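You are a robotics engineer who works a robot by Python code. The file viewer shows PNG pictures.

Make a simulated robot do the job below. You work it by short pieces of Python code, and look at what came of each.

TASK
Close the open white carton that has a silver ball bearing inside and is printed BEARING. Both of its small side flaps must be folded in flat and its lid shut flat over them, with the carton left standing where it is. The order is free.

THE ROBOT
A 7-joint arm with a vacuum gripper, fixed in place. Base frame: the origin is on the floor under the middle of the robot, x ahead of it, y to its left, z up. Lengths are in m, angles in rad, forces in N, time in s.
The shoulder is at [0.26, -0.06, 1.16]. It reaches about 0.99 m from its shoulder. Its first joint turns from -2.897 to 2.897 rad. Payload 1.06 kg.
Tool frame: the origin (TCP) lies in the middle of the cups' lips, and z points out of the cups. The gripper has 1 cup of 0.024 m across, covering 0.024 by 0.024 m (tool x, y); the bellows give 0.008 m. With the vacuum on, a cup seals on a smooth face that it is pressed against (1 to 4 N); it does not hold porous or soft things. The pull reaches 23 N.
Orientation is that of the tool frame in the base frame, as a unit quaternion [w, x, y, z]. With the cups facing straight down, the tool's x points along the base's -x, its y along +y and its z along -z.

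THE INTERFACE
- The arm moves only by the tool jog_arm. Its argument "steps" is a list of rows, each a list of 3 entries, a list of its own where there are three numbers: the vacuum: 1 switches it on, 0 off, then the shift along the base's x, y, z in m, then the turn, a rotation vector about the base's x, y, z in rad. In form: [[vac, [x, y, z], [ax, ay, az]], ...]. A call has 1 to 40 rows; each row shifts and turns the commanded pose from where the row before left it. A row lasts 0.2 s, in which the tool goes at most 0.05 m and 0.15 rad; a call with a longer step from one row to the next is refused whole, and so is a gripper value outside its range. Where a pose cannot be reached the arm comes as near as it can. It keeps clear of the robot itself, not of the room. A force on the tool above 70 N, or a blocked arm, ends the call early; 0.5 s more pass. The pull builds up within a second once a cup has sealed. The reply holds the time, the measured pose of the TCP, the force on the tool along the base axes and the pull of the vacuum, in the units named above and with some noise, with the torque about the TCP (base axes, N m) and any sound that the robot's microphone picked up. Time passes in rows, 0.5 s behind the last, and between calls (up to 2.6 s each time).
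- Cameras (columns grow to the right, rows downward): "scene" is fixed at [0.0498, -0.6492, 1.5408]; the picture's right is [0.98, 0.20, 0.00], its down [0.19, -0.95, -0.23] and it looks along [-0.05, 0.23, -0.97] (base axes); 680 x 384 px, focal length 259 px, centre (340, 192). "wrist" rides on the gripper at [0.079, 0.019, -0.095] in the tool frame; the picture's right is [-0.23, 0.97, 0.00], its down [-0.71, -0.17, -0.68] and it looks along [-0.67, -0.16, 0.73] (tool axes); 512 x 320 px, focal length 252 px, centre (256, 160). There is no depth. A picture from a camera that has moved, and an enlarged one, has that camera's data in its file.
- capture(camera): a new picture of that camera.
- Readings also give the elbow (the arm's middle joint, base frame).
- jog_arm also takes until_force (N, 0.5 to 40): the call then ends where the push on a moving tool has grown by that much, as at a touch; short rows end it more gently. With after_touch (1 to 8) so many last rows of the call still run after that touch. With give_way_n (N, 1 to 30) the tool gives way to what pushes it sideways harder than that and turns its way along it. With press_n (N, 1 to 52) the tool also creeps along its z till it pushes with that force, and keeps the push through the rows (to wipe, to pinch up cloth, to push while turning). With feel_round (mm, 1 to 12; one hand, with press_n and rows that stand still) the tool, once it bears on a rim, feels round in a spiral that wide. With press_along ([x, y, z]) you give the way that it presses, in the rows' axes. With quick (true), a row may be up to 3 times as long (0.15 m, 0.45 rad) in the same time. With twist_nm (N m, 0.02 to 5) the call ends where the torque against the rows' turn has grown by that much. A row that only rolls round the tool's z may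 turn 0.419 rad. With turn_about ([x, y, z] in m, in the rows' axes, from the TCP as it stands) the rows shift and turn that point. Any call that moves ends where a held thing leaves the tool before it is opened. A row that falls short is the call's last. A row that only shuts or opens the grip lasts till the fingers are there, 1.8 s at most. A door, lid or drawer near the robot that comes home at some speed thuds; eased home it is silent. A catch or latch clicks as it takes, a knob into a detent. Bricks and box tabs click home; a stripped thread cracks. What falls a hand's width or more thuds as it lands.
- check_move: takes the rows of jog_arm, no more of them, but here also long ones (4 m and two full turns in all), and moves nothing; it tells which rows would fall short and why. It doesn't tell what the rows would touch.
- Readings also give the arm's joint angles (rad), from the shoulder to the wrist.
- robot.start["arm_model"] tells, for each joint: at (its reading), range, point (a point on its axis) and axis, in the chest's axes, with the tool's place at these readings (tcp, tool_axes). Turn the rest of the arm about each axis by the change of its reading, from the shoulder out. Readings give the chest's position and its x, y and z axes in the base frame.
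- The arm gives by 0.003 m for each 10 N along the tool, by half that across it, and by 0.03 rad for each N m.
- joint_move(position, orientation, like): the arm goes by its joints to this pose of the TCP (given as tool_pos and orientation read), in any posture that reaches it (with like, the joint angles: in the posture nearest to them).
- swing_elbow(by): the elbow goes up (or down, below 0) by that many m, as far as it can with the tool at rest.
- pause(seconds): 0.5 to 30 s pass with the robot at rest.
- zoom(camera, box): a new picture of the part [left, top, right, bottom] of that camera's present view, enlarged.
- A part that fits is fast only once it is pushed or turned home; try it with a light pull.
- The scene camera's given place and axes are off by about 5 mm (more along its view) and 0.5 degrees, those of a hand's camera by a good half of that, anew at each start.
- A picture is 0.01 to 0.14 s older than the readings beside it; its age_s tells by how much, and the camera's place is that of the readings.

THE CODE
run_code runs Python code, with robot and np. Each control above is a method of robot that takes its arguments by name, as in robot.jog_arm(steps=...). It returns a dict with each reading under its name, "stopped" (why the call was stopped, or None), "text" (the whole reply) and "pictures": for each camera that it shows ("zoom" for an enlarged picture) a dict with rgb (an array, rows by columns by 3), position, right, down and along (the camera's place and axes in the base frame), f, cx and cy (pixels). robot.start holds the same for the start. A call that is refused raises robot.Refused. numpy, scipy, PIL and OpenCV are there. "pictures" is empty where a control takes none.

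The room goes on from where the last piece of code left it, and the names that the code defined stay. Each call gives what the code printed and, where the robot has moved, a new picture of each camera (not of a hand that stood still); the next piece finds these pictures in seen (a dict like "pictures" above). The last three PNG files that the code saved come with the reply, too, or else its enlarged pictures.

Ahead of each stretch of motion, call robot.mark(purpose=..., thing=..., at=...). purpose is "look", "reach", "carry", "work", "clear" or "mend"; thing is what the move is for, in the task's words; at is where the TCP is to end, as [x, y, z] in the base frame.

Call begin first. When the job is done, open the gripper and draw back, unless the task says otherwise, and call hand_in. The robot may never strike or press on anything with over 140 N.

Request:
begin()

```text
The code runs in /workdir/runs/start0.
clock: 0.0
tool_pos: [-0.071, -0.4173, 1.1442]
orientation: [0.0, 0.0, 1.0, 0.0]
force: [0.0, -0.1, 0.0]
moment: [0.0, 0.02, -0.05]
pull: 0.1
joint angles: [2.192, 0.325, 0.012, 1.915, -0.005, 0.901, -2.176]
elbow: [0.1618, -0.1964, 1.5372]
chest position: [0.2611, -0.0015, 1.1587]
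chest axes: [[1.0, 0.0002, -0.0005], [-0.0002, 1.0, 0.0009], [0.0005, -0.0009, 1.0]]
at 0 s; pictures: scene, wrist
```

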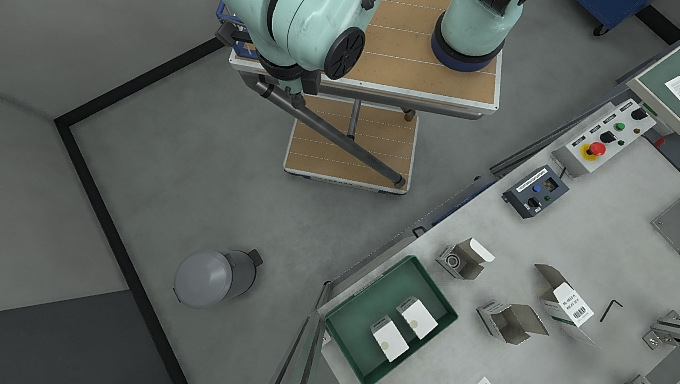

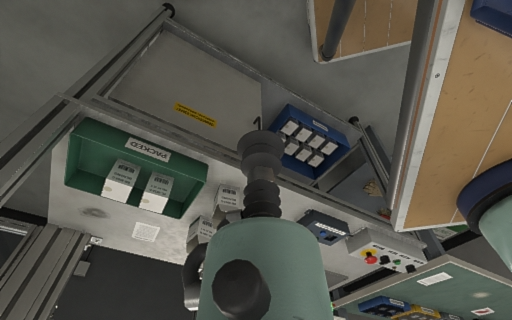

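```python
print(robot.start.keys())
print(robot.start['arm_model'])
for k,v in robot.start['pictures'].items():
    print(k,{a:b for a,b in v.items() if a!='rgb'})
z=robot.zoom(camera='scene',box=[420,220,520,300])
print(z['text'])
z1=z['pictures']['zoom']
print({a:b for a,b in z1.items() if a!='rgb'}, z1['rgb'].shape)
z=robot.zoom(camera='scene',box=[420,220,640,370])
z=robot.zoom(camera='wrist',box=[170,170,290,260])
```

```text
dict_keys(['stopped', 'text', 'clock', 'tool_pos', 'orientation', 'force', 'moment', 'pull', 'joint angles', 'elbow', 'chest position', 'chest axes', 'pictures', 'arm_model'])
{'at': [2.19144, 0.32481, 0.01204, 1.9155, -0.00489, 0.90129, -2.17712], 'range': [[-2.86234, 2.86234], [-1.46608, 2.05949], [-2.56563, 2.56563], [0.03491, 2.56563], [-2.86234, 2.86234], [-2.00713, 2.00713], [-3.00197, 3.00197]], 'point': [[-0.0005, -0.0591, -0.1495], [-0.0006, -0.059, 0.0005], [-0.0236, -0.0911, 0.1181], [-0.0989, -0.1967, 0.3797], [-0.1654, -0.2924, 0.338], [-0.3327, -0.4144, 0.1833], [-0.3326, -0.4145, 0.1133]], 'axis': [[0.0005, -0.0009, -1.0], [0.8135, -0.5816, 0.0009], [-0.1861, -0.2588, 0.9478], [0.8201, -0.5722, 0.0048], [-0.4464, -0.6449, -0.6203], [0.8218, -0.5697, 0.0009], [0.0005, -0.0009, -1.0]], 'slides': [False, False, False, False, False, False, False], 'tcp': [-0.3326, -0.4146, -0.0147], 'tool_axes': [[-1.0, -0.0002, -0.0005], [-0.0002, 1.0, -0.0009], [0.0005, -0.0009, -1.0]]}
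scene {'position': array([ 0.0498, -0.6492,  1.5408]), 'right': array([0.9807, 0.1955, 0.    ]), 'down': array([ 0.1901, -0.9537, -0.2333]), 'along': array([-0.0456,  0.2288, -0.9724]), 'f': 258.7, 'cx': 340.0, 'cy': 192.0, 'age_s': 0.079}
wrist {'position': array([-0.1504, -0.3979,  1.2387]), 'right': array([2.358e-01, 9.718e-01, 9.000e-04]), 'down': array([ 0.7091, -0.1727,  0.6836]), 'along': array([ 0.6645, -0.1605, -0.7299]), 'f': 252.5, 'cx': 256.0, 'cy': 160.0, 'age_s': 0.047}
4.80 times; it has an f, cx and cy of its own
{'position': array([ 0.0498, -0.6492,  1.5408]), 'right': array([0.9807, 0.1955, 0.    ]), 'down': array([ 0.1901, -0.9537, -0.2333]), 'along': array([-0.0456,  0.2288, -0.9724]), 'f': 1241.8, 'cx': -284.0, 'cy': -134.4, 'age_s': 0.079} (384, 680, 3)
at 0 s; pictures: 002_zoom.png, 003_zoom.png, 004_zoom.png
```

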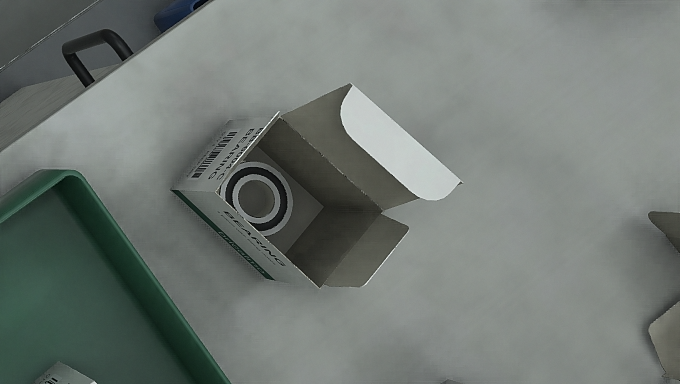

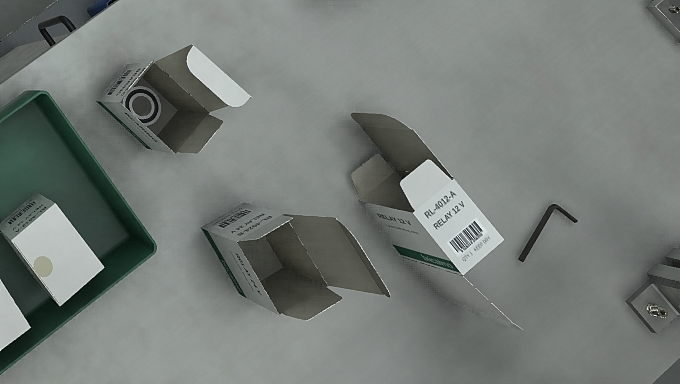

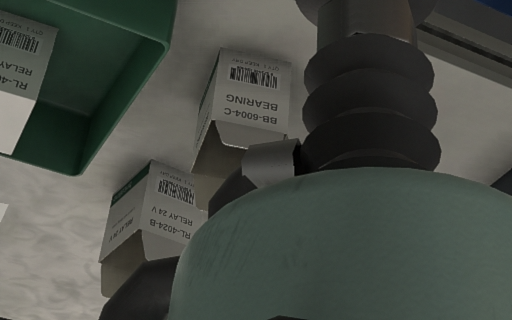

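```python
from PIL import Image
import cv2
def zz(cam,box,n=4):
    ps=[robot.zoom(camera=cam,box=box)['pictures']['zoom'] for i in range(n)]
    p=dict(ps[0]); p['rgb']=np.mean([q['rgb'].astype(float) for q in ps],0)
    return p
def save(p,name,s=2,gamma=1.0,grid=False):
    im=np.clip(255*(p['rgb']/255.)**gamma,0,255).astype(np.uint8)
    im=cv2.resize(im,None,fx=s,fy=s,interpolation=cv2.INTER_CUBIC)
    Image.fromarray(im).save(name)
def info(p): print({a:b for a,b in p.items() if a!='rgb'},p['rgb'].shape)
S0=zz('scene',[410,228,523,292]); info(S0); save(S0,'s0.png',2,0.7)
W0=zz('wrist',[190,175,275,228]); info(W0); save(W0,'w0.png',2.5,0.6)
```

```text
{'position': array([ 0.0498, -0.6492,  1.5408]), 'right': array([0.9807, 0.1955, 0.    ]), 'down': array([ 0.1901, -0.9537, -0.2333]), 'along': array([-0.0456,  0.2288, -0.9724]), 'f': 1552.2, 'cx': -419.0, 'cy': -216.0, 'age_s': 0.079} (384, 680, 3)
{'position': array([-0.1504, -0.3979,  1.2387]), 'right': array([2.358e-01, 9.718e-01, 9.000e-04]), 'down': array([ 0.7091, -0.1727,  0.6836]), 'along': array([ 0.6645, -0.1605, -0.7299]), 'f': 1521.2, 'cx': 397.6, 'cy': -90.0, 'age_s': 0.047} (320, 512, 3)
at 0 s; pictures: s0.png, w0.png
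```

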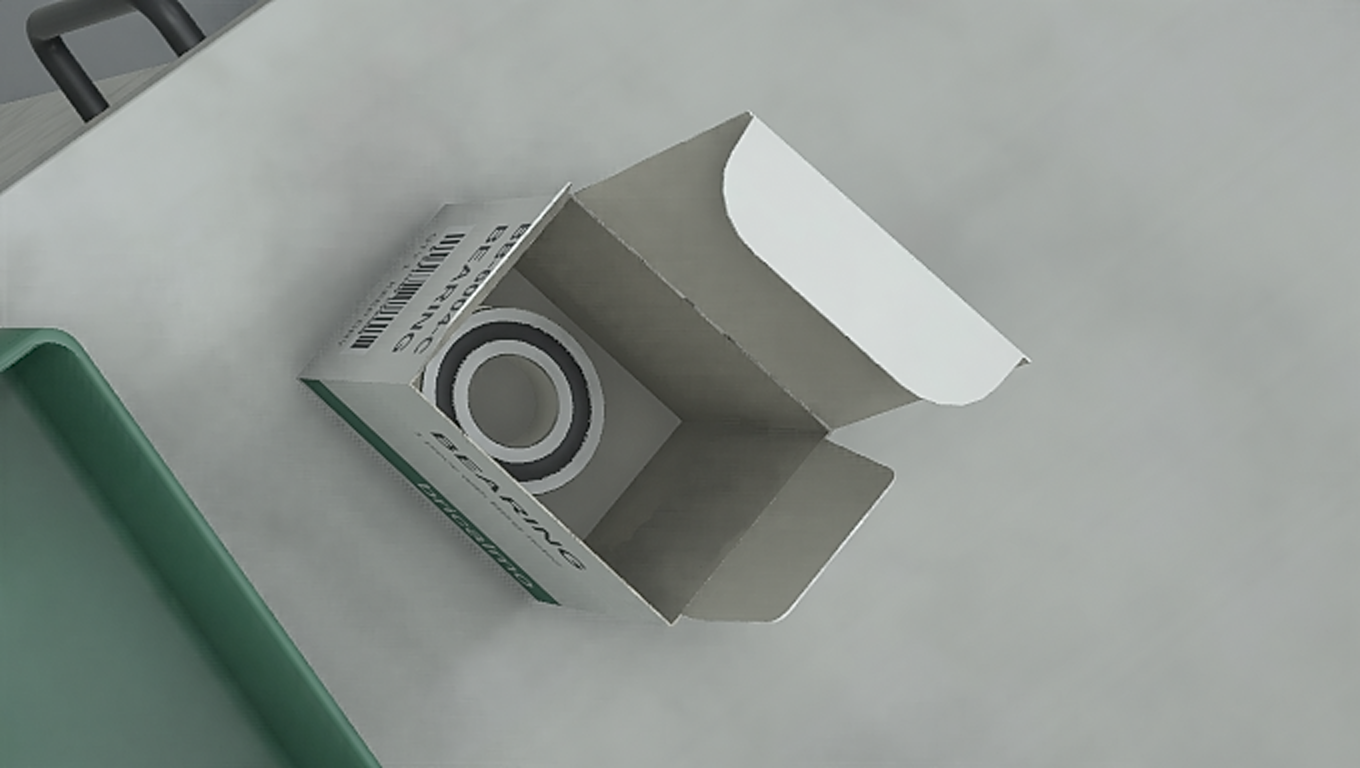

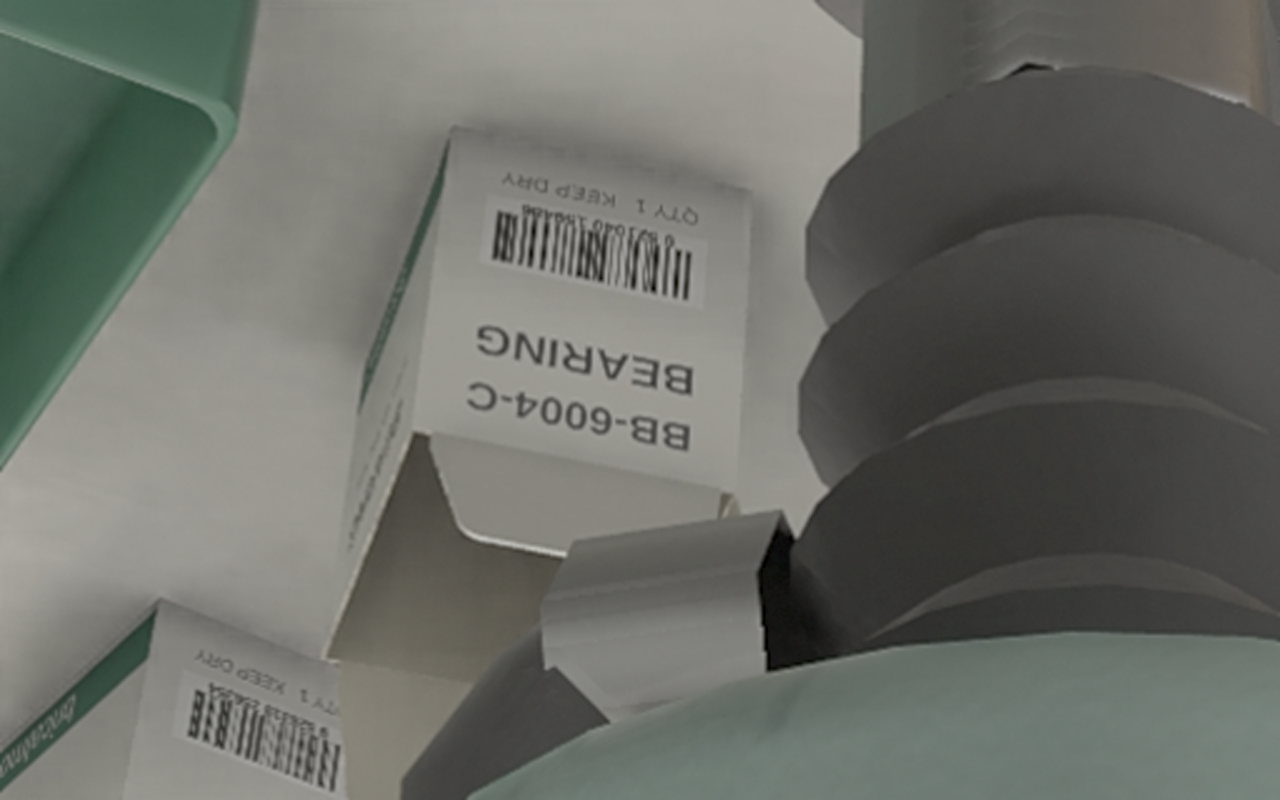

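```python
def ray(p,uv,s=1):
    u=(uv[0]+0.5)/s; v=(uv[1]+0.5)/s
    d=p['along']+p['right']*(u-p['cx'])/p['f']+p['down']*(v-p['cy'])/p['f']
    return np.array(p['position']),d/np.linalg.norm(d)
def proj(p,X,s=1):
    d=np.asarray(X)-p['position']; z=d@p['along']
    return np.stack([(d@p['right']/z*p['f']+p['cx'])*s-0.5,(d@p['down']/z*p['f']+p['cy'])*s-0.5],-1)
def tri(rs):
    A=np.zeros((3,3));b=np.zeros(3)
    for o,d in rs:
        M=np.eye(3)-np.outer(d,d);A+=M;b+=M@o
    X=np.linalg.solve(A,b)
    return X,[np.linalg.norm(np.cross(X-o,d)) for o,d in rs]
def onz(p,uv,z,s=1):
    o,d=ray(p,uv,s); return o+d*(z-o[2])/d[2]
np.set_printoptions(precision=4,suppress=True,linewidth=150)
sp=dict(A=(413,385),B=(573,194),C=(830,432),D=(672,625),A0=(300,378),B0=(445,204),D0=(540,602))
wp=dict(A0=(452,127),B0=(752,190),A=(413,431),B=(736,492),D=(328,659),D0=(363,375))
T={}
for k in wp:
    T[k],e=tri([ray(S0,sp[k],2),ray(W0,wp[k],2.5)]); print(k,T[k],np.round(e,4))
for a,b in [('A','B'),('A','D'),('A','A0'),('B','B0'),('D','D0'),('A0','B0'),('A0','D0')]: print(a,b,np.linalg.norm(T[a]-T[b]),T[b]-T[a])
```

```text
A0 [ 0.3147 -0.6103  0.7919] [0.002 0.002]
B0 [ 0.344  -0.5638  0.7916] [0.002 0.002]
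A [ 0.3155 -0.6102  0.8575] [0.0021 0.0021]
B [ 0.3453 -0.5637  0.8566] [0.0018 0.0018]
D [ 0.3745 -0.6477  0.8565] [0.0027 0.0027]
D0 [ 0.3737 -0.6487  0.7946] [0.0027 0.0027]
A B 0.05529091842192605 [ 0.0299  0.0465 -0.0009]
A D 0.06996924962887706 [ 0.0591 -0.0375 -0.0009]
A A0 0.06553291908460232 [-0.0007 -0.0001 -0.0655]
B B0 0.06506718641371925 [-0.0014 -0.0001 -0.0651]
D D0 0.061957648120619026 [-0.0009 -0.001  -0.0619]
A0 B0 0.05492713995212922 [ 0.0292  0.0465 -0.0004]
A0 D0 0.0704058565209613 [ 0.0589 -0.0384  0.0026]
at 0 s; pictures: none, as the robot has not moved
```

```python
from scipy.optimize import least_squares
from scipy.spatial.transform import Rotation as Rot
def frame(x,y,z,yaw):
    u=np.array([np.cos(yaw),np.sin(yaw),0]);v=np.array([-np.sin(yaw),np.cos(yaw),0])
    return np.array([x,y,z]),np.stack([u,v,[0,0,1.]],1)
def corners(L,W,H):
    return dict(A=(-L/2,-W/2,0),B=(-L/2,W/2,0),C=(L/2,W/2,0),D=(L/2,-W/2,0),A0=(-L/2,-W/2,-H),B0=(-L/2,W/2,-H),C0=(L/2,W/2,-H),D0=(L/2,-W/2,-H))
def res(q):
    O,R=frame(*q[:4]); c=corners(*q[4:7]); r=[]
    for k in sp: r+=list((proj(S0,O+R@c[k]+q[7:10],2)-sp[k])/(2 if k!='D0' else 6))
    for k in wp: r+=list((proj(W0,O+R@c[k]+q[10:13],2.5)-wp[k])/(2 if k!='D0' else 8))
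    r+=list(q[7:10]/0.008)+list(q[10:13]/0.004)
    return r
f=least_squares(res,[0.36,-0.6,0.857,-0.57,0.07,0.055,0.065,0,0,0,0,0,0],x_scale=0.01); q=f.x; print(q,np.round(f.fun,1))
O,R=frame(*q[:4]); L,W,H=q[4:7]; dS=q[7:10]; dW=q[10:13]
def onplane(p,uv,s,ax,val,off):
    o,d=ray(p,uv,s); o=R.T@(o-off-O); d=R.T@d
    return o+d*(val-o[ax])/d[ax]
print('lid L',onplane(S0,(750,112),2,0,-L/2,dS)); print('lid R',onplane(S0,(1030,360),2,0,L/2,dS))
for nm,uv in dict(fr1=(893,472),fr2=(778,622),fl=(570,183),t1=(745,248),t2=(915,394)).items():
    print(nm,[onplane(S0,uv,2,2,z,dS) for z in (0.02,0.025,0.03,0.05,0.06)])
for nm,uv in dict(fl=(468,535),fl2=(560,553),b1=(430,434),b2=(721,489)).items():
    print(nm,[onplane(W0,uv,2.5,2,z,dW) for z in (0,0.02,0.025,0.03)])
```

```text
[ 0.3622 -0.6057  0.8561 -0.5675  0.07    0.0549  0.0663 -0.0042 -0.002   0.0012  0.001   0.0005 -0.0003] [-0.9  0.2 -1.6  0.8  0.9 -1.8  1.1 -0.2  0.1  0.5  0.6  1.  -0.4 -0.9  1.5 -0.3  0.3  0.9  0.4 -1.  -0.7  0.8 -1.7  0.   0.8 -1.9 -0.5 -0.2  0.2
  0.3  0.1 -0.1]
lid L [-0.035   0.0475  0.0538]
lid R [0.035  0.0479 0.0512]
fr1 [array([0.0413, 0.0225, 0.02  ]), array([0.0392, 0.0208, 0.025 ]), array([0.0371, 0.0191, 0.03  ]), array([0.0287, 0.0124, 0.05  ]), array([0.0245, 0.009 , 0.06  ])]
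fr2 [array([ 0.0419, -0.0175,  0.02  ]), array([ 0.0398, -0.0189,  0.025 ]), array([ 0.0377, -0.0203,  0.03  ]), array([ 0.0293, -0.0258,  0.05  ]), array([ 0.0251, -0.0286,  0.06  ])]
fl [array([-0.0425,  0.0229,  0.02  ]), array([-0.044 ,  0.0212,  0.025 ]), array([-0.0454,  0.0195,  0.03  ]), array([-0.0513,  0.0128,  0.05  ]), array([-0.0543,  0.0094,  0.06  ])]
t1 [array([-0.0079,  0.0376,  0.02  ]), array([-0.0096,  0.0358,  0.025 ]), array([-0.0114,  0.034 ,  0.03  ]), array([-0.0183,  0.0268,  0.05  ]), array([-0.0218,  0.0232,  0.06  ])]
t2 [array([0.0353, 0.0382, 0.02  ]), array([0.0332, 0.0364, 0.025 ]), array([0.0312, 0.0346, 0.03  ]), array([0.023 , 0.0274, 0.05  ]), array([0.0189, 0.0238, 0.06  ])]
fl [array([-0.0093, -0.0121,  0.    ]), array([-0.0372, -0.0168,  0.02  ]), array([-0.0442, -0.0179,  0.025 ]), array([-0.0512, -0.0191,  0.03  ])]
fl2 [array([-0.0093,  0.004 ,  0.    ]), array([-0.0372, -0.0015,  0.02  ]), array([-0.0442, -0.0029,  0.025 ]), array([-0.0512, -0.0043,  0.03  ])]
b1 [array([-0.0346, -0.0246,  0.    ]), array([-0.0613, -0.0286,  0.02  ]), array([-0.0679, -0.0296,  0.025 ]), array([-0.0746, -0.0306,  0.03  ])]
b2 [array([-0.0356,  0.0249,  0.    ]), array([-0.0622,  0.0183,  0.02  ]), array([-0.0688,  0.0167,  0.025 ]), array([-0.0755,  0.015 ,  0.03  ])]
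at 0 s; pictures: none, as the robot has not moved
```

```python
G=zz('wrist',[96,120,416,320],2); info(G)
st=robot.start
tcp=np.array(st['tool_pos'])
im=np.clip(255*(G['rgb']/255.)**0.6,0,255).astype(np.uint8); s=2.5
im=cv2.resize(im,None,fx=s,fy=s,interpolation=cv2.INTER_CUBIC)
Image.fromarray(im).save('g0.png')
th=np.linspace(0,2*np.pi,60)
for h,r in [(0,0.012),(0.01,0.012),(0.02,0.008),(0.03,0.008),(0.04,0.008),(0.05,0.008),(0.06,0.018),(0.07,0.018)]:
    P=tcp+np.stack([r*np.cos(th),r*np.sin(th),h+0*th],1)
    uv=proj(G,P,s); cv2.polylines(im,[uv.round().astype(np.int32)],False,(255,0,0),1)
    cv2.putText(im,str(h),tuple(uv[np.argmax(uv[:,0])].astype(int).tolist()),0,0.5,(255,255,0),1)
Image.fromarray(im).save('g1.png')
Z=zz('scene',[200,0,420,125],1); save(Z,'g2.png',2,0.7)
```

```text
{'position': array([-0.1504, -0.3979,  1.2387]), 'right': array([0.2358, 0.9718, 0.0009]), 'down': array([ 0.7091, -0.1727,  0.6836]), 'along': array([ 0.6645, -0.1605, -0.7299]), 'f': 404.1, 'cx': 256.0, 'cy': 64.0, 'age_s': 0.047} (320, 512, 3)
at 0 s; pictures: g0.png, g1.png, g2.png
```

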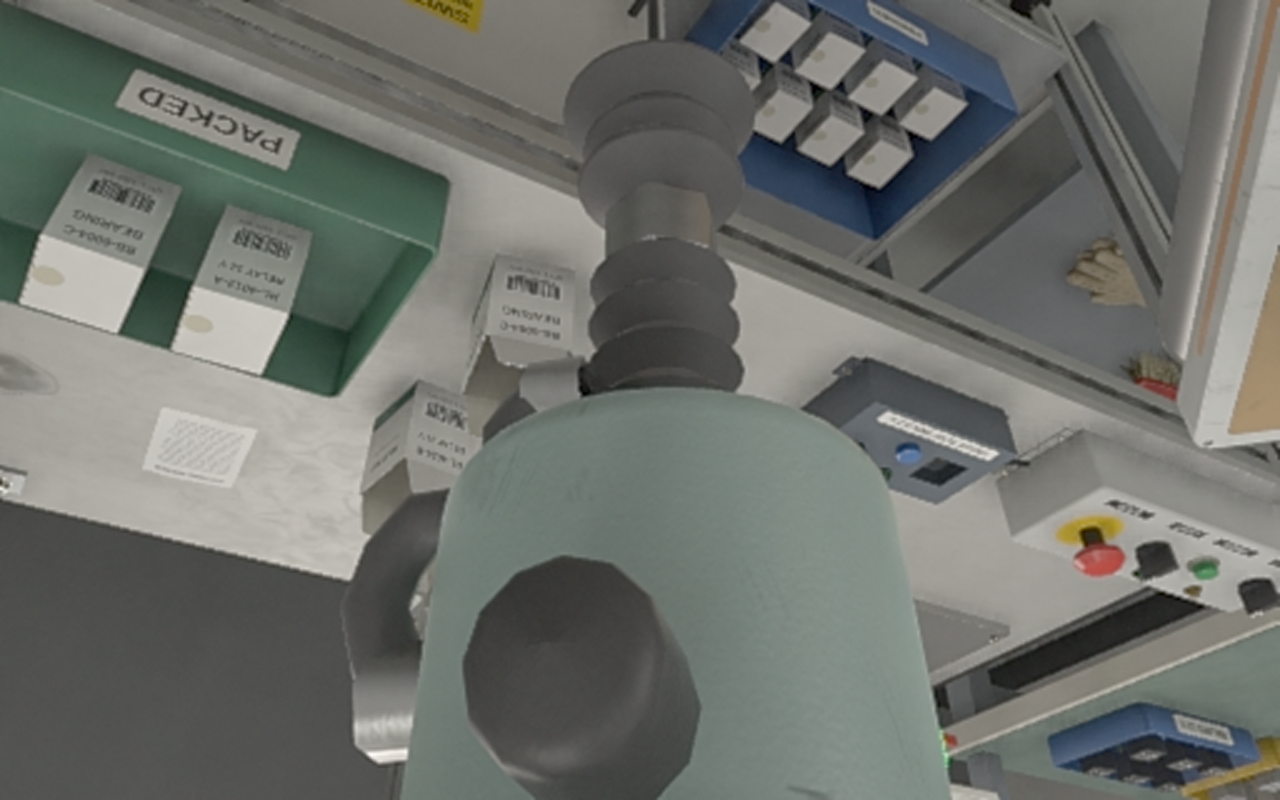

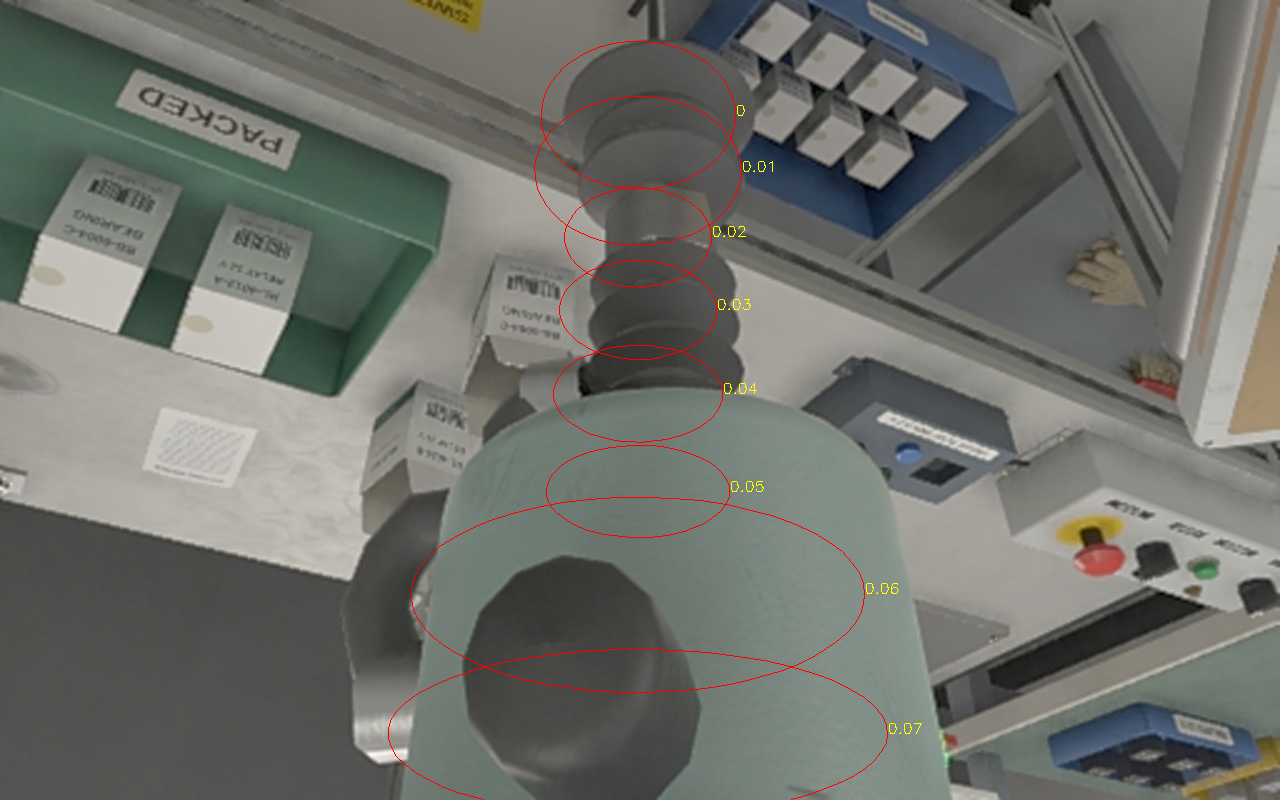

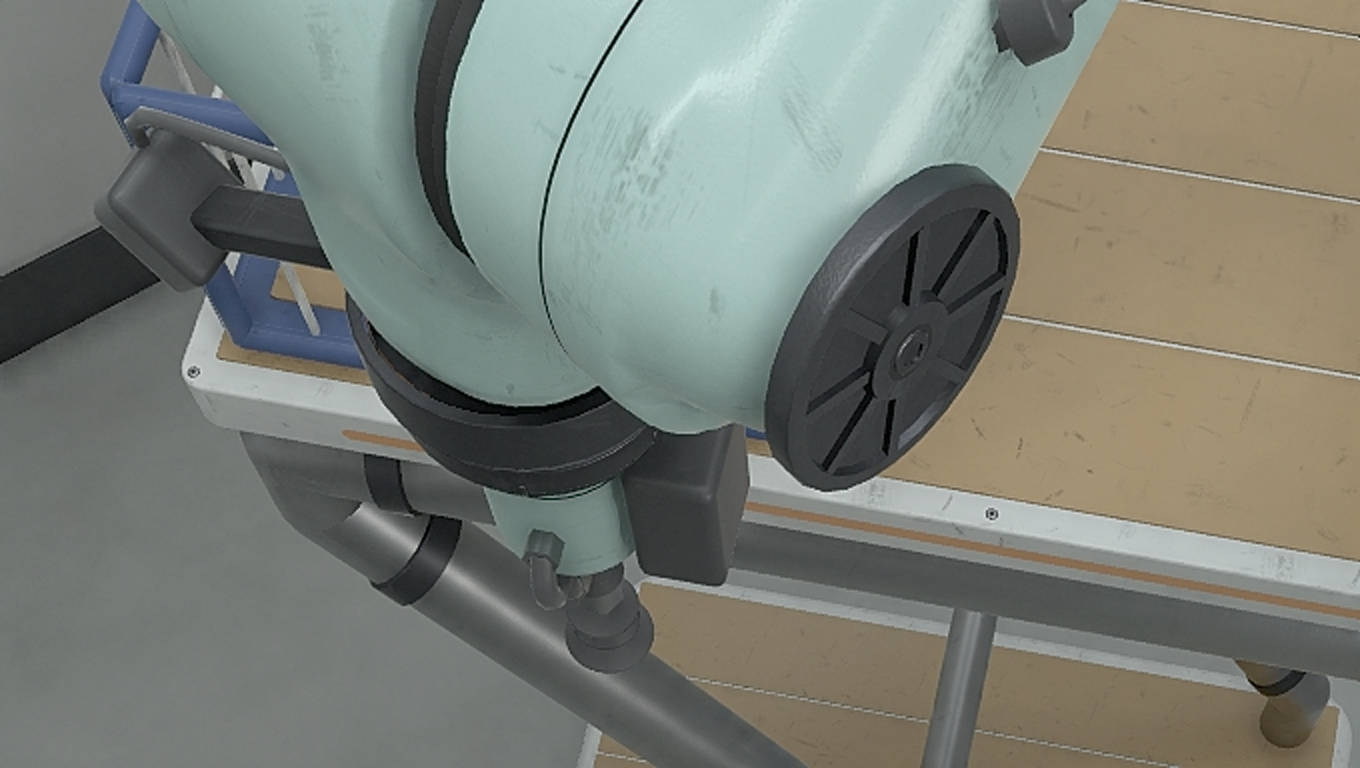

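```python
def C2B(p): return O+R@np.asarray(p,float)
def B2C(p): return R.T@(np.asarray(p,float)-O)
def qR(qq): return Rot.from_quat([qq[1],qq[2],qq[3],qq[0]])
cmd=np.array(st['tool_pos'],float); Rc=qR(st['orientation'])
def mkrows(P,Rs=None,vac=0):
    rows=[];p=cmd.copy();r=Rc
    for i,x in enumerate(P):
        rv=np.zeros(3)
        if Rs is not None: rv=(Rs[i]*r.inv()).as_rotvec(); r=Rs[i]
        rows.append([int(vac[i]) if hasattr(vac,'__len__') else vac,(np.asarray(x)-p).tolist(),rv.tolist()]); p=np.asarray(x,float)
    return rows,p,r
def go(P,Rs=None,vac=0,**kw):
    global cmd,Rc,last
    rows,p,r=mkrows(P,Rs,vac)
    last=robot.jog_arm(steps=rows,**kw)
    if last['stopped']: cmd=np.array(last['tool_pos'],float); Rc=qR(last['orientation'])
    else: cmd,Rc=p,r
    print(last['text']); print('tcp in carton',B2C(last['tool_pos']),'cmd',B2C(cmd),'F',R.T@np.array(last['force']))
    return last
def ease(n): t=np.arange(1,n+1)/n; return t*t*(3-2*t)
def bez(Ps,ts):
    out=[]
    for t in ts:
        Q=np.array(Ps,float)
        while len(Q)>1: Q=Q[:-1]*(1-t)+Q[1:]*t
        out.append(Q[0])
    return out
R0=Rc; yaw=q[3]
tgt=C2B([-0.068,-0.003,0.022])
ts=ease(17)
P=bez([cmd,(cmd+tgt)/2+np.array([0.02,-0.01,0.06]),tgt],ts)
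Rs=[Rot.from_rotvec([0,0,yaw*t])*R0 for t in ts]
rows,_,_=mkrows(P,Rs); print(max(np.linalg.norm(r[1]) for r in rows),tgt)
c=robot.check_move(steps=rows); print(c['text'])
```

```text
0.042695745478230414 [ 0.3032 -0.5717  0.8781]
every row is in reach
at 0 s; pictures: scene, wrist
```

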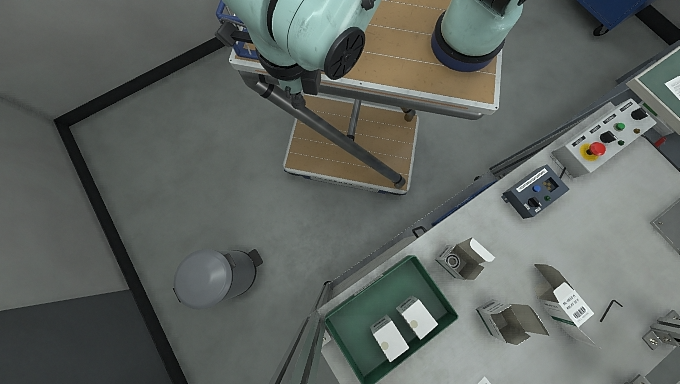

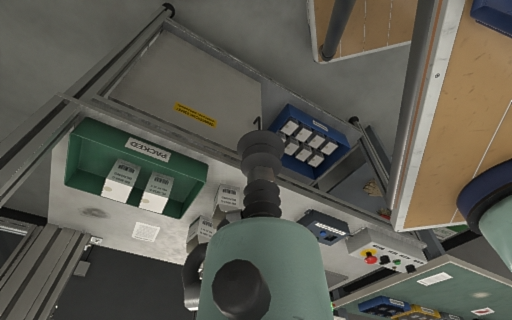

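```python
tgt=C2B([-0.075,-0.003,0.06])
ts=ease(16)
P=bez([cmd,(cmd+tgt)/2+np.array([0.03,-0.012,0.05]),tgt],ts)
Rs=[Rot.from_rotvec([0,0,yaw*t])*R0 for t in ts]
robot.mark(purpose='reach',thing='near side flap of the BEARING carton',at=tgt.tolist())
go(P,Rs)
W1=zz('wrist',[190,110,430,260]); info(W1); save(W1,'w1.png',2.5,0.7)
S1=zz('scene',[410,228,523,292]); save(S1,'s1.png',2,0.7)
```

```text
clock: 4.2
tool_pos: [0.2963, -0.5679, 0.9163]
orientation: [-0.003, 0.278, 0.96, -0.002]
force: [-0.1, 0.1, -0.7]
moment: [-0.03, 0.02, 0.03]
pull: 0.1
joint angles: [1.325, 0.766, -0.051, 1.936, 0.077, 0.438, -0.869]
elbow: [0.3343, -0.3656, 1.4295]
joints allow a turn about the tool's z of: [4.712, -3.142]
chest position: [0.2614, -0.002, 1.1587]
chest axes: [[1.0, 0.0, -0.0008], [0.0, 1.0, 0.0013], [0.0008, -0.0013, 1.0]]
tcp in carton [-0.0759 -0.0035  0.0602] cmd [-0.075 -0.003  0.06 ] F [-0.1381  0.0306 -0.7   ]
{'position': array([ 0.2394, -0.5101,  1.0122]), 'right': array([ 0.7179,  0.6961, -0.0026]), 'down': array([ 0.5085, -0.5219,  0.6849]), 'along': array([ 0.4754, -0.4929, -0.7287]), 'f': 538.8, 'cx': 140.8, 'cy': 106.7, 'age_s': 0.049} (320, 512, 3)
at 4 s; pictures: scene, wrist, w1.png, s1.png
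```

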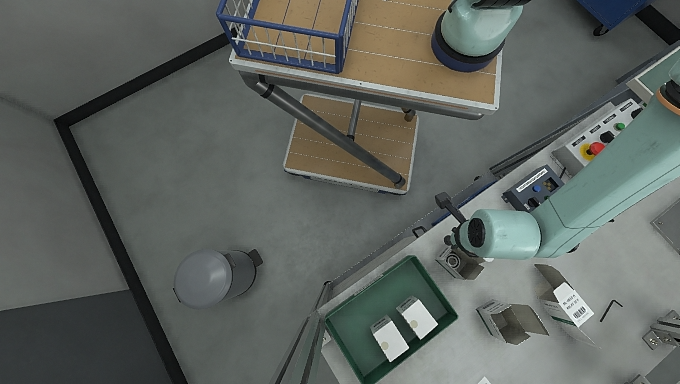

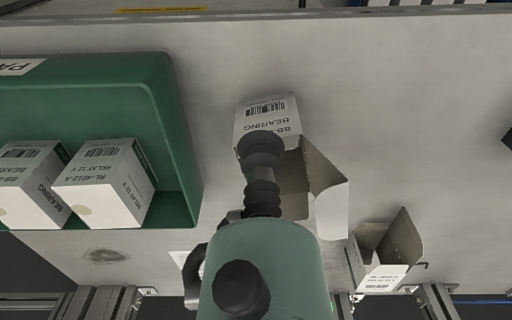

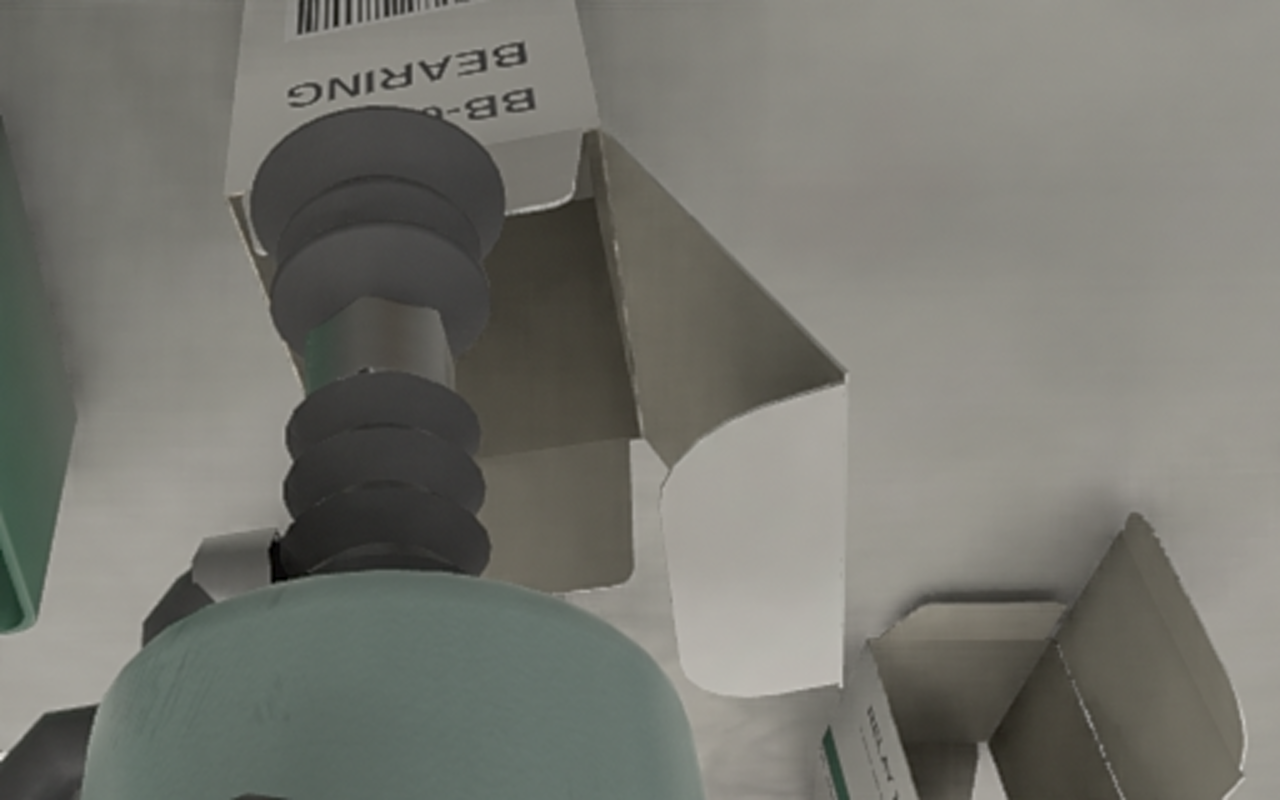

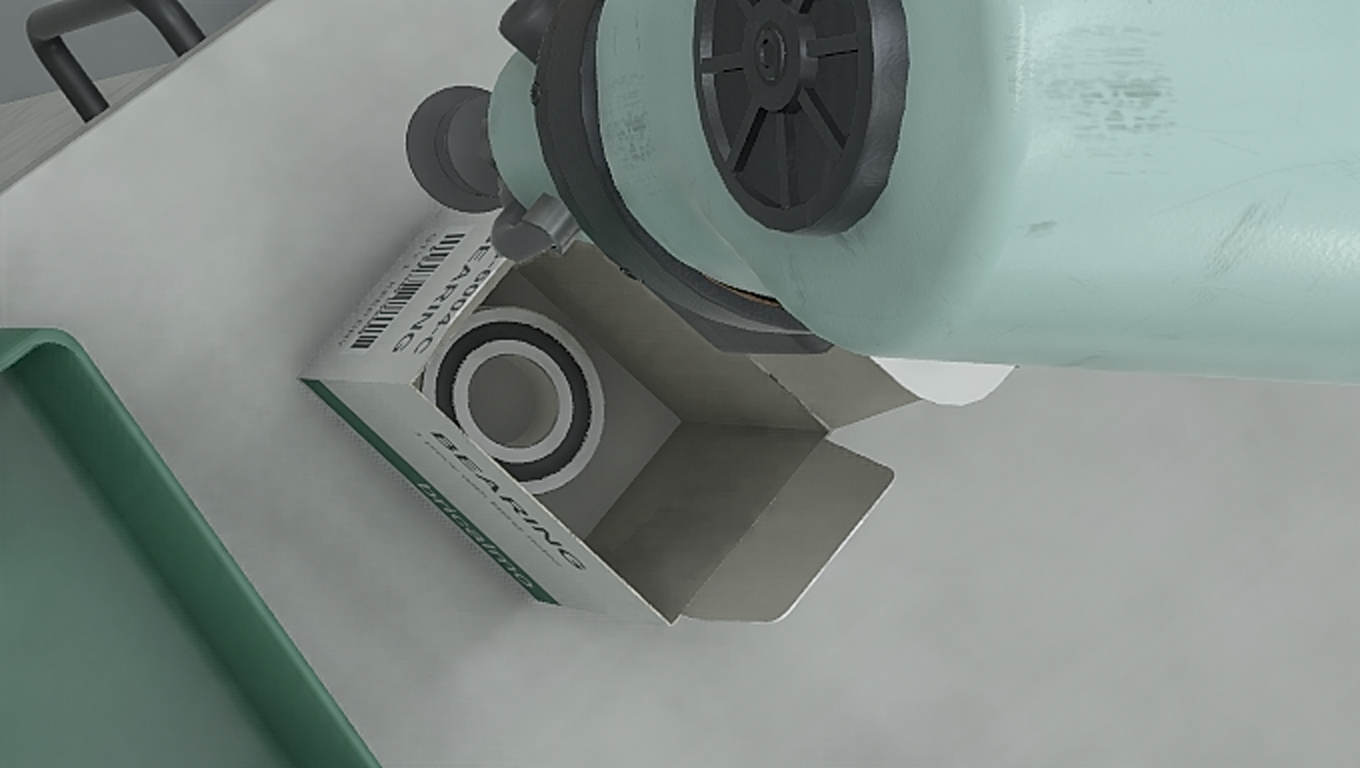

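```python
W1b=zz('wrist',[215,80,325,149]); save(W1b,'w1b.png',2.5,0.7)
obs=[]  # (cam,pic,s,kind,name,uv,sigma)
for k in sp: obs.append(('s',S0,2,'p',k,sp[k],2 if k!='D0' else 6))
for k in wp: obs.append(('w',W0,2.5,'p',k,wp[k],5 if k!='D0' else 12))
for k,uv in dict(LL=(750,112),LR=(1030,360)).items(): obs.append(('s',S0,2,'p',k,uv,2))
for k,uv in dict(A=(226,195),B=(600,127),C=(642,437),LL=(847,372),LR=(842,686)).items(): obs.append(('w',W1,2.5,'p',k,uv,3))
for uv in [(755,258),(900,382)]: obs.append(('s',S0,2,'l',('TL','TR'),uv,2))
for uv in [(662,510),(679,655)]: obs.append(('w',W1,2.5,'l',('TL','TR'),uv,2))
for uv in [(888,487),(790,612)]: obs.append(('s',S0,2,'l',('FR1','FR2'),uv,2))
for uv in [(560,592),(610,587)]: obs.append(('w',W1,2.5,'l',('FR1','FR2'),uv,3))
for uv in [(510,214),(550,207)]: obs.append(('w',W1,2.5,'l',('FL1','FL2'),uv,3))
for uv in [(490,541),(560,553)]: obs.append(('w',W0,2.5,'l',('FL1','FL2'),uv,5))
tp1=np.array(last['tool_pos'])
for uv in [(251,210),(505,200),(378,106),(290,135),(470,137)]: obs.append(('w',W1,2.5,'c',tp1,uv,3))
for uv in [(406,148),(465,86),(475,212),(424,104),(425,192)]: obs.append(('s',S1,2,'c',tp1,uv,3))
def corr(p,e):
    M=np.stack([p['right'],p['down'],p['along']],1); M2=M@Rot.from_rotvec(e[3:]).as_matrix()
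    r=dict(p); r['position']=p['position']+M@e[:3]; r['right'],r['down'],r['along']=M2.T; return r
def model(L,W,H,al,ll,at,lt,a1,a2,lf):
    c={k:np.array(v,float) for k,v in corners(L,W,H).items()}
    d=np.array([0,-np.cos(al),np.sin(al)]); dt=np.array([0,-np.cos(al-at),np.sin(al-at)])
    c['LL']=c['B']+ll*d; c['LR']=c['C']+ll*d
    c['TL']=c['LL']+lt*dt+[0.01,0,0]; c['TR']=c['LR']+lt*dt-[0.01,0,0]
    for i,v in ((1,-0.02),(2,0.02)):
        c['FL%d'%i]=np.array([-L/2+lf*np.cos(a1),v,lf*np.sin(a1)]); c['FR%d'%i]=np.array([L/2-lf*np.cos(a2),v,lf*np.sin(a2)])
    return c
th=np.linspace(0,2*np.pi,720); circ=0.012*np.stack([np.cos(th),np.sin(th),0*th],1)
def ldist(a,b,uv):
    d=(b-a)/np.linalg.norm(b-a); w=np.array(uv)-a; return d[0]*w[1]-d[1]*w[0]
def res2(x):
    O,R=frame(*x[:4]); c=model(*x[4:14]); e=dict(s=x[14:20],w=x[20:26]); r=[]
    for cam,p,s,kind,nm,uv,sg in obs:
        p=corr(p,e[cam])
        if kind=='p': r+=list((proj(p,O+R@c[nm],s)-uv)/sg)
        elif kind=='l': r.append(ldist(proj(p,O+R@c[nm[0]],s),proj(p,O+R@c[nm[1]],s),uv)/sg)
        else:
            U=proj(p,nm+circ,s); i=min(np.argmin(np.linalg.norm(U-uv,axis=1)),718); r.append(ldist(U[i],U[i+1],uv)/sg)
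    r+=list(x[14:20]/[.004,.004,.008,.008,.008,.008])+list(x[20:26]/[.002,.002,.004,.005,.005,.005])
    return r
x0=np.r_[q[:7],1.93,0.055,1.75,0.022,1.9,1.72,0.026,np.zeros(12)]
f=least_squares(res2,x0,x_scale=0.01); X=f.x
print(X[:7]); print('lid',np.degrees(X[7]),X[8],'tab',np.degrees(X[9]),X[10],'flaps',np.degrees(X[11:13]),X[13]); print(X[14:20],X[20:]); print(np.round(f.fun,1))
print(np.sqrt(np.diag(np.linalg.inv(f.jac.T@f.jac))))
```

```text
[ 0.3531 -0.6083  0.8664 -0.5745  0.0686  0.0538  0.0652]
lid 112.69823513481114 0.05354474505662263 tab 108.5375945913727 0.021906937210462385 flaps [109.9435 100.368 ] 0.02597698968591326
[-0.0015 -0.0011  0.0056 -0.0029  0.0037  0.0001] [-0.0006 -0.0018 -0.0042 -0.0068 -0.008   0.0029]
[-0.5 -0.1 -0.6  1.1  0.8 -1.   0.4  0.1 -0.3 -0.2  0.8  0.8 -0.8 -1.   0.7  0.1 -0.2  0.5  0.  -0.  -0.8  0.7 -0.6 -0.5  0.6 -1.5 -0.9 -0.4  0.2
  0.4 -0.1 -0.2  0.   0.1  0.4 -0.3  0.6  0.2 -0.2 -0.   1.  -1.  -0.5  0.6 -0.6  0.5 -0.1  0.3  0.1  0.1 -0.1 -0.5  0.7  0.8  0.2 -0.2 -0.   0.3
  0.5  0.2 -0.5  0.7 -0.4 -0.3  0.7 -0.4  0.5  0.  -0.3 -0.9 -1.1 -1.4 -1.6  0.6]
[0.0007 0.0005 0.001  0.0045 0.0005 0.0004 0.0008 0.0074 0.0006 0.0633 0.0004 0.0151 0.024  0.0007 0.0027 0.0025 0.0044 0.0033 0.0038 0.0044 0.0003
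 0.0003 0.0012 0.0014 0.0012 0.0037]
at 4 s; pictures: w1b.png
```

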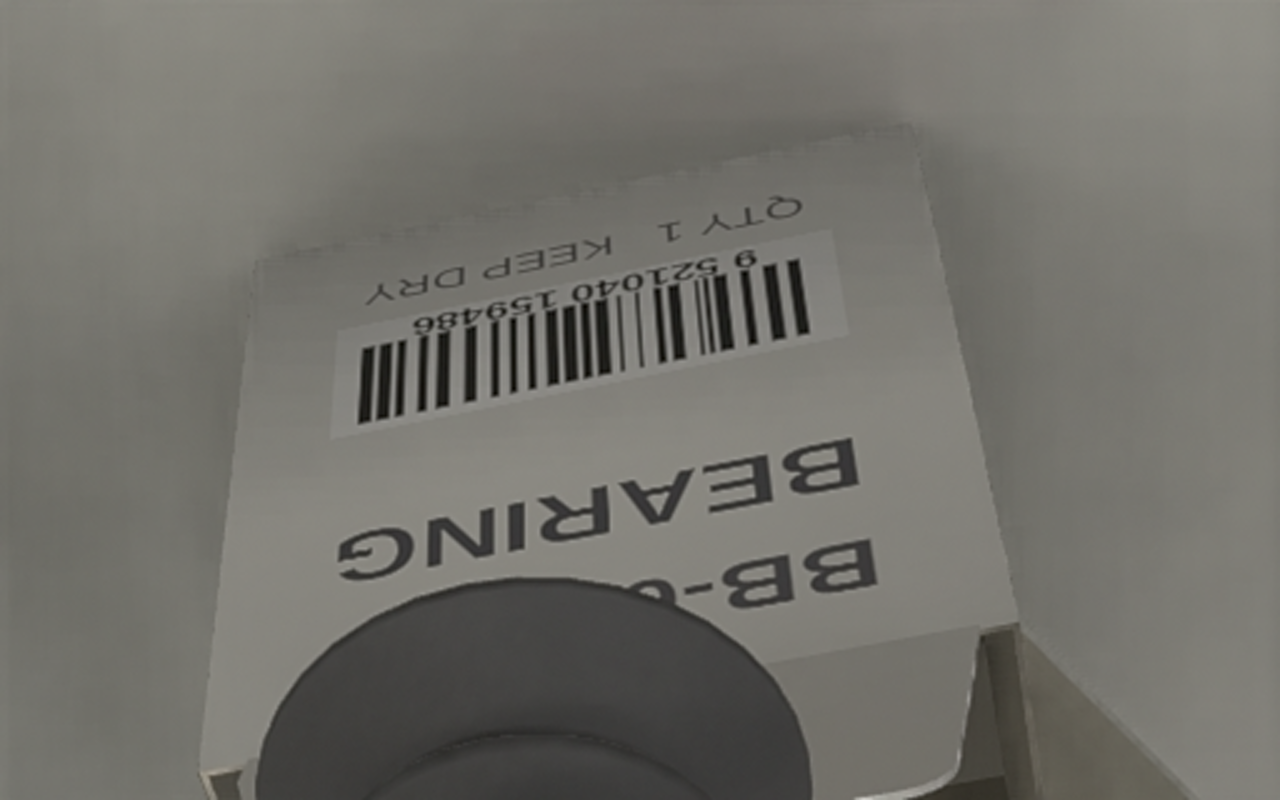

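```python
for k,uv,sg in [('A0',(256,258),6),('B0',(912,122),6),('A',(199,772),4),('B',(1019,622),4)]: obs.append(('w',W1b,2.5,'p',k,uv,sg))
tp0=np.array(st['tool_pos'])
for uv in [(564,113),(755,110),(660,40)]: obs.append(('w',G,2.5,'c',tp0,uv,3))
for uv in [(566,632),(653,630),(610,672)]: obs.append(('s',Z,2,'c',tp0,uv,3))
f=least_squares(res2,X,x_scale=0.01); X=f.x
print(X[:7]); print('lid',np.degrees(X[7]),X[8],'tab',np.degrees(X[9]),X[10],'flaps',np.degrees(X[11:13]),X[13]); print(X[14:20],X[20:]); print(np.round(f.fun,1))
print(np.sqrt(np.diag(np.linalg.inv(f.jac.T@f.jac))))
O,R=frame(*X[:4]); L,W,H=X[4:7]; eS=X[14:20]; eW=X[20:26]
print(B2C(cmd)); print(model(*X[4:14]))
def overlay(p,cam,name,s,c=None,gamma=0.7,tcp=None):
    c=c or model(*X[4:14]); pc=corr(p,eS if cam=='s' else eW)
    im=np.clip(255*(p['rgb']/255.)**gamma,0,255).astype(np.uint8); im=cv2.resize(im,None,fx=s,fy=s,interpolation=cv2.INTER_CUBIC)
    for a,b in 'A-B B-C C-D D-A A-A0 B-B0 D-D0 A0-B0 A0-D0 B-LL C-LR LL-LR TL-TR FL1-FL2 FR1-FR2'.replace('-',',').split() and [e.split('-') for e in 'A-B B-C C-D D-A A-A0 B-B0 D-D0 A0-B0 A0-D0 B-LL C-LR LL-LR TL-TR FL1-FL2 FR1-FR2'.split()]:
        U=proj(pc,np.array([C2B(c[a]),C2B(c[b])]),s).round().astype(int); cv2.line(im,tuple(U[0].tolist()),tuple(U[1].tolist()),(255,0,0),1)
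    if tcp is not None: cv2.polylines(im,[proj(pc,np.array(tcp)+circ,s).round().astype(np.int32)],False,(0,255,255),1)
    Image.fromarray(im).save(name)
overlay(W1,'w','o1.png',2.5,tcp=tp1); overlay(S0,'s','o2.png',2)
```

```text
[ 0.3529 -0.6085  0.8671 -0.5739  0.0689  0.0542  0.0651]
lid 112.58993552453165 0.053734954164460016 tab 108.05254569001876 0.022024091178968967 flaps [109.6793 100.7248] 0.02591272854094941
[-0.0038 -0.0008  0.0016 -0.0019  0.0042 -0.0016] [-0.001  -0.0013 -0.0052 -0.0067 -0.0076  0.0041]
[-0.7 -0.1 -0.6  1.   0.7 -1.   0.2  0.1 -0.2 -0.1  1.1  0.8 -0.8 -0.9  0.4  0.1 -0.   0.5 -0.2 -0.1 -0.6  0.5 -0.7 -0.3  0.5 -1.4 -1.  -0.4  0.
  0.5 -0.6 -0.1  0.  -0.2  0.6 -0.2  0.6  0.1 -0.   0.2  1.1 -1.1 -0.6  0.7 -0.6  0.5 -0.2  0.3  0.1  0.1 -0.1 -0.4  2.2  0.1 -1.  -0.4 -1.6  0.7
  0.5  0.4 -0.2  1.   0.5  0.   0.1 -0.3  0.4 -0.1 -0.4  0.3 -1.3  3.1  3.3 -0.1  0.4 -0.  -1.  -0.2  0.2 -0.2  0.5 -0.2 -0.5 -0.7 -1.3 -1.3 -1.5
  0.8]
[0.0005 0.0004 0.0008 0.0035 0.0003 0.0003 0.0006 0.0065 0.0004 0.0607 0.0004 0.0143 0.0234 0.0006 0.002  0.0018 0.0016 0.003  0.0036 0.0022 0.0002
 0.0002 0.0009 0.0011 0.0011 0.003 ]
[-0.0687  0.004   0.049 ]
{'A': array([-0.0344, -0.0271,  0.    ]), 'B': array([-0.0344,  0.0271,  0.    ]), 'C': array([0.0344, 0.0271, 0.    ]), 'D': array([ 0.0344, -0.0271,  0.    ]), 'A0': array([-0.0344, -0.0271, -0.0651]), 'B0': array([-0.0344,  0.0271, -0.0651]), 'C0': array([ 0.0344,  0.0271, -0.0651]), 'D0': array([ 0.0344, -0.0271, -0.0651]), 'LL': array([-0.0344,  0.0477,  0.0496]), 'LR': array([0.0344, 0.0477, 0.0496]), 'TL': array([-0.0244,  0.0258,  0.0514]), 'TR': array([0.0244, 0.0258, 0.0514]), 'FL1': array([-0.0432, -0.02  ,  0.0244]), 'FR1': array([ 0.0393, -0.02  ,  0.0255]), 'FL2': array([-0.0432,  0.02  ,  0.0244]), 'FR2':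 array([0.0393, 0.02  , 0.0255])}
at 4 s; pictures: o1.png, o2.png
```

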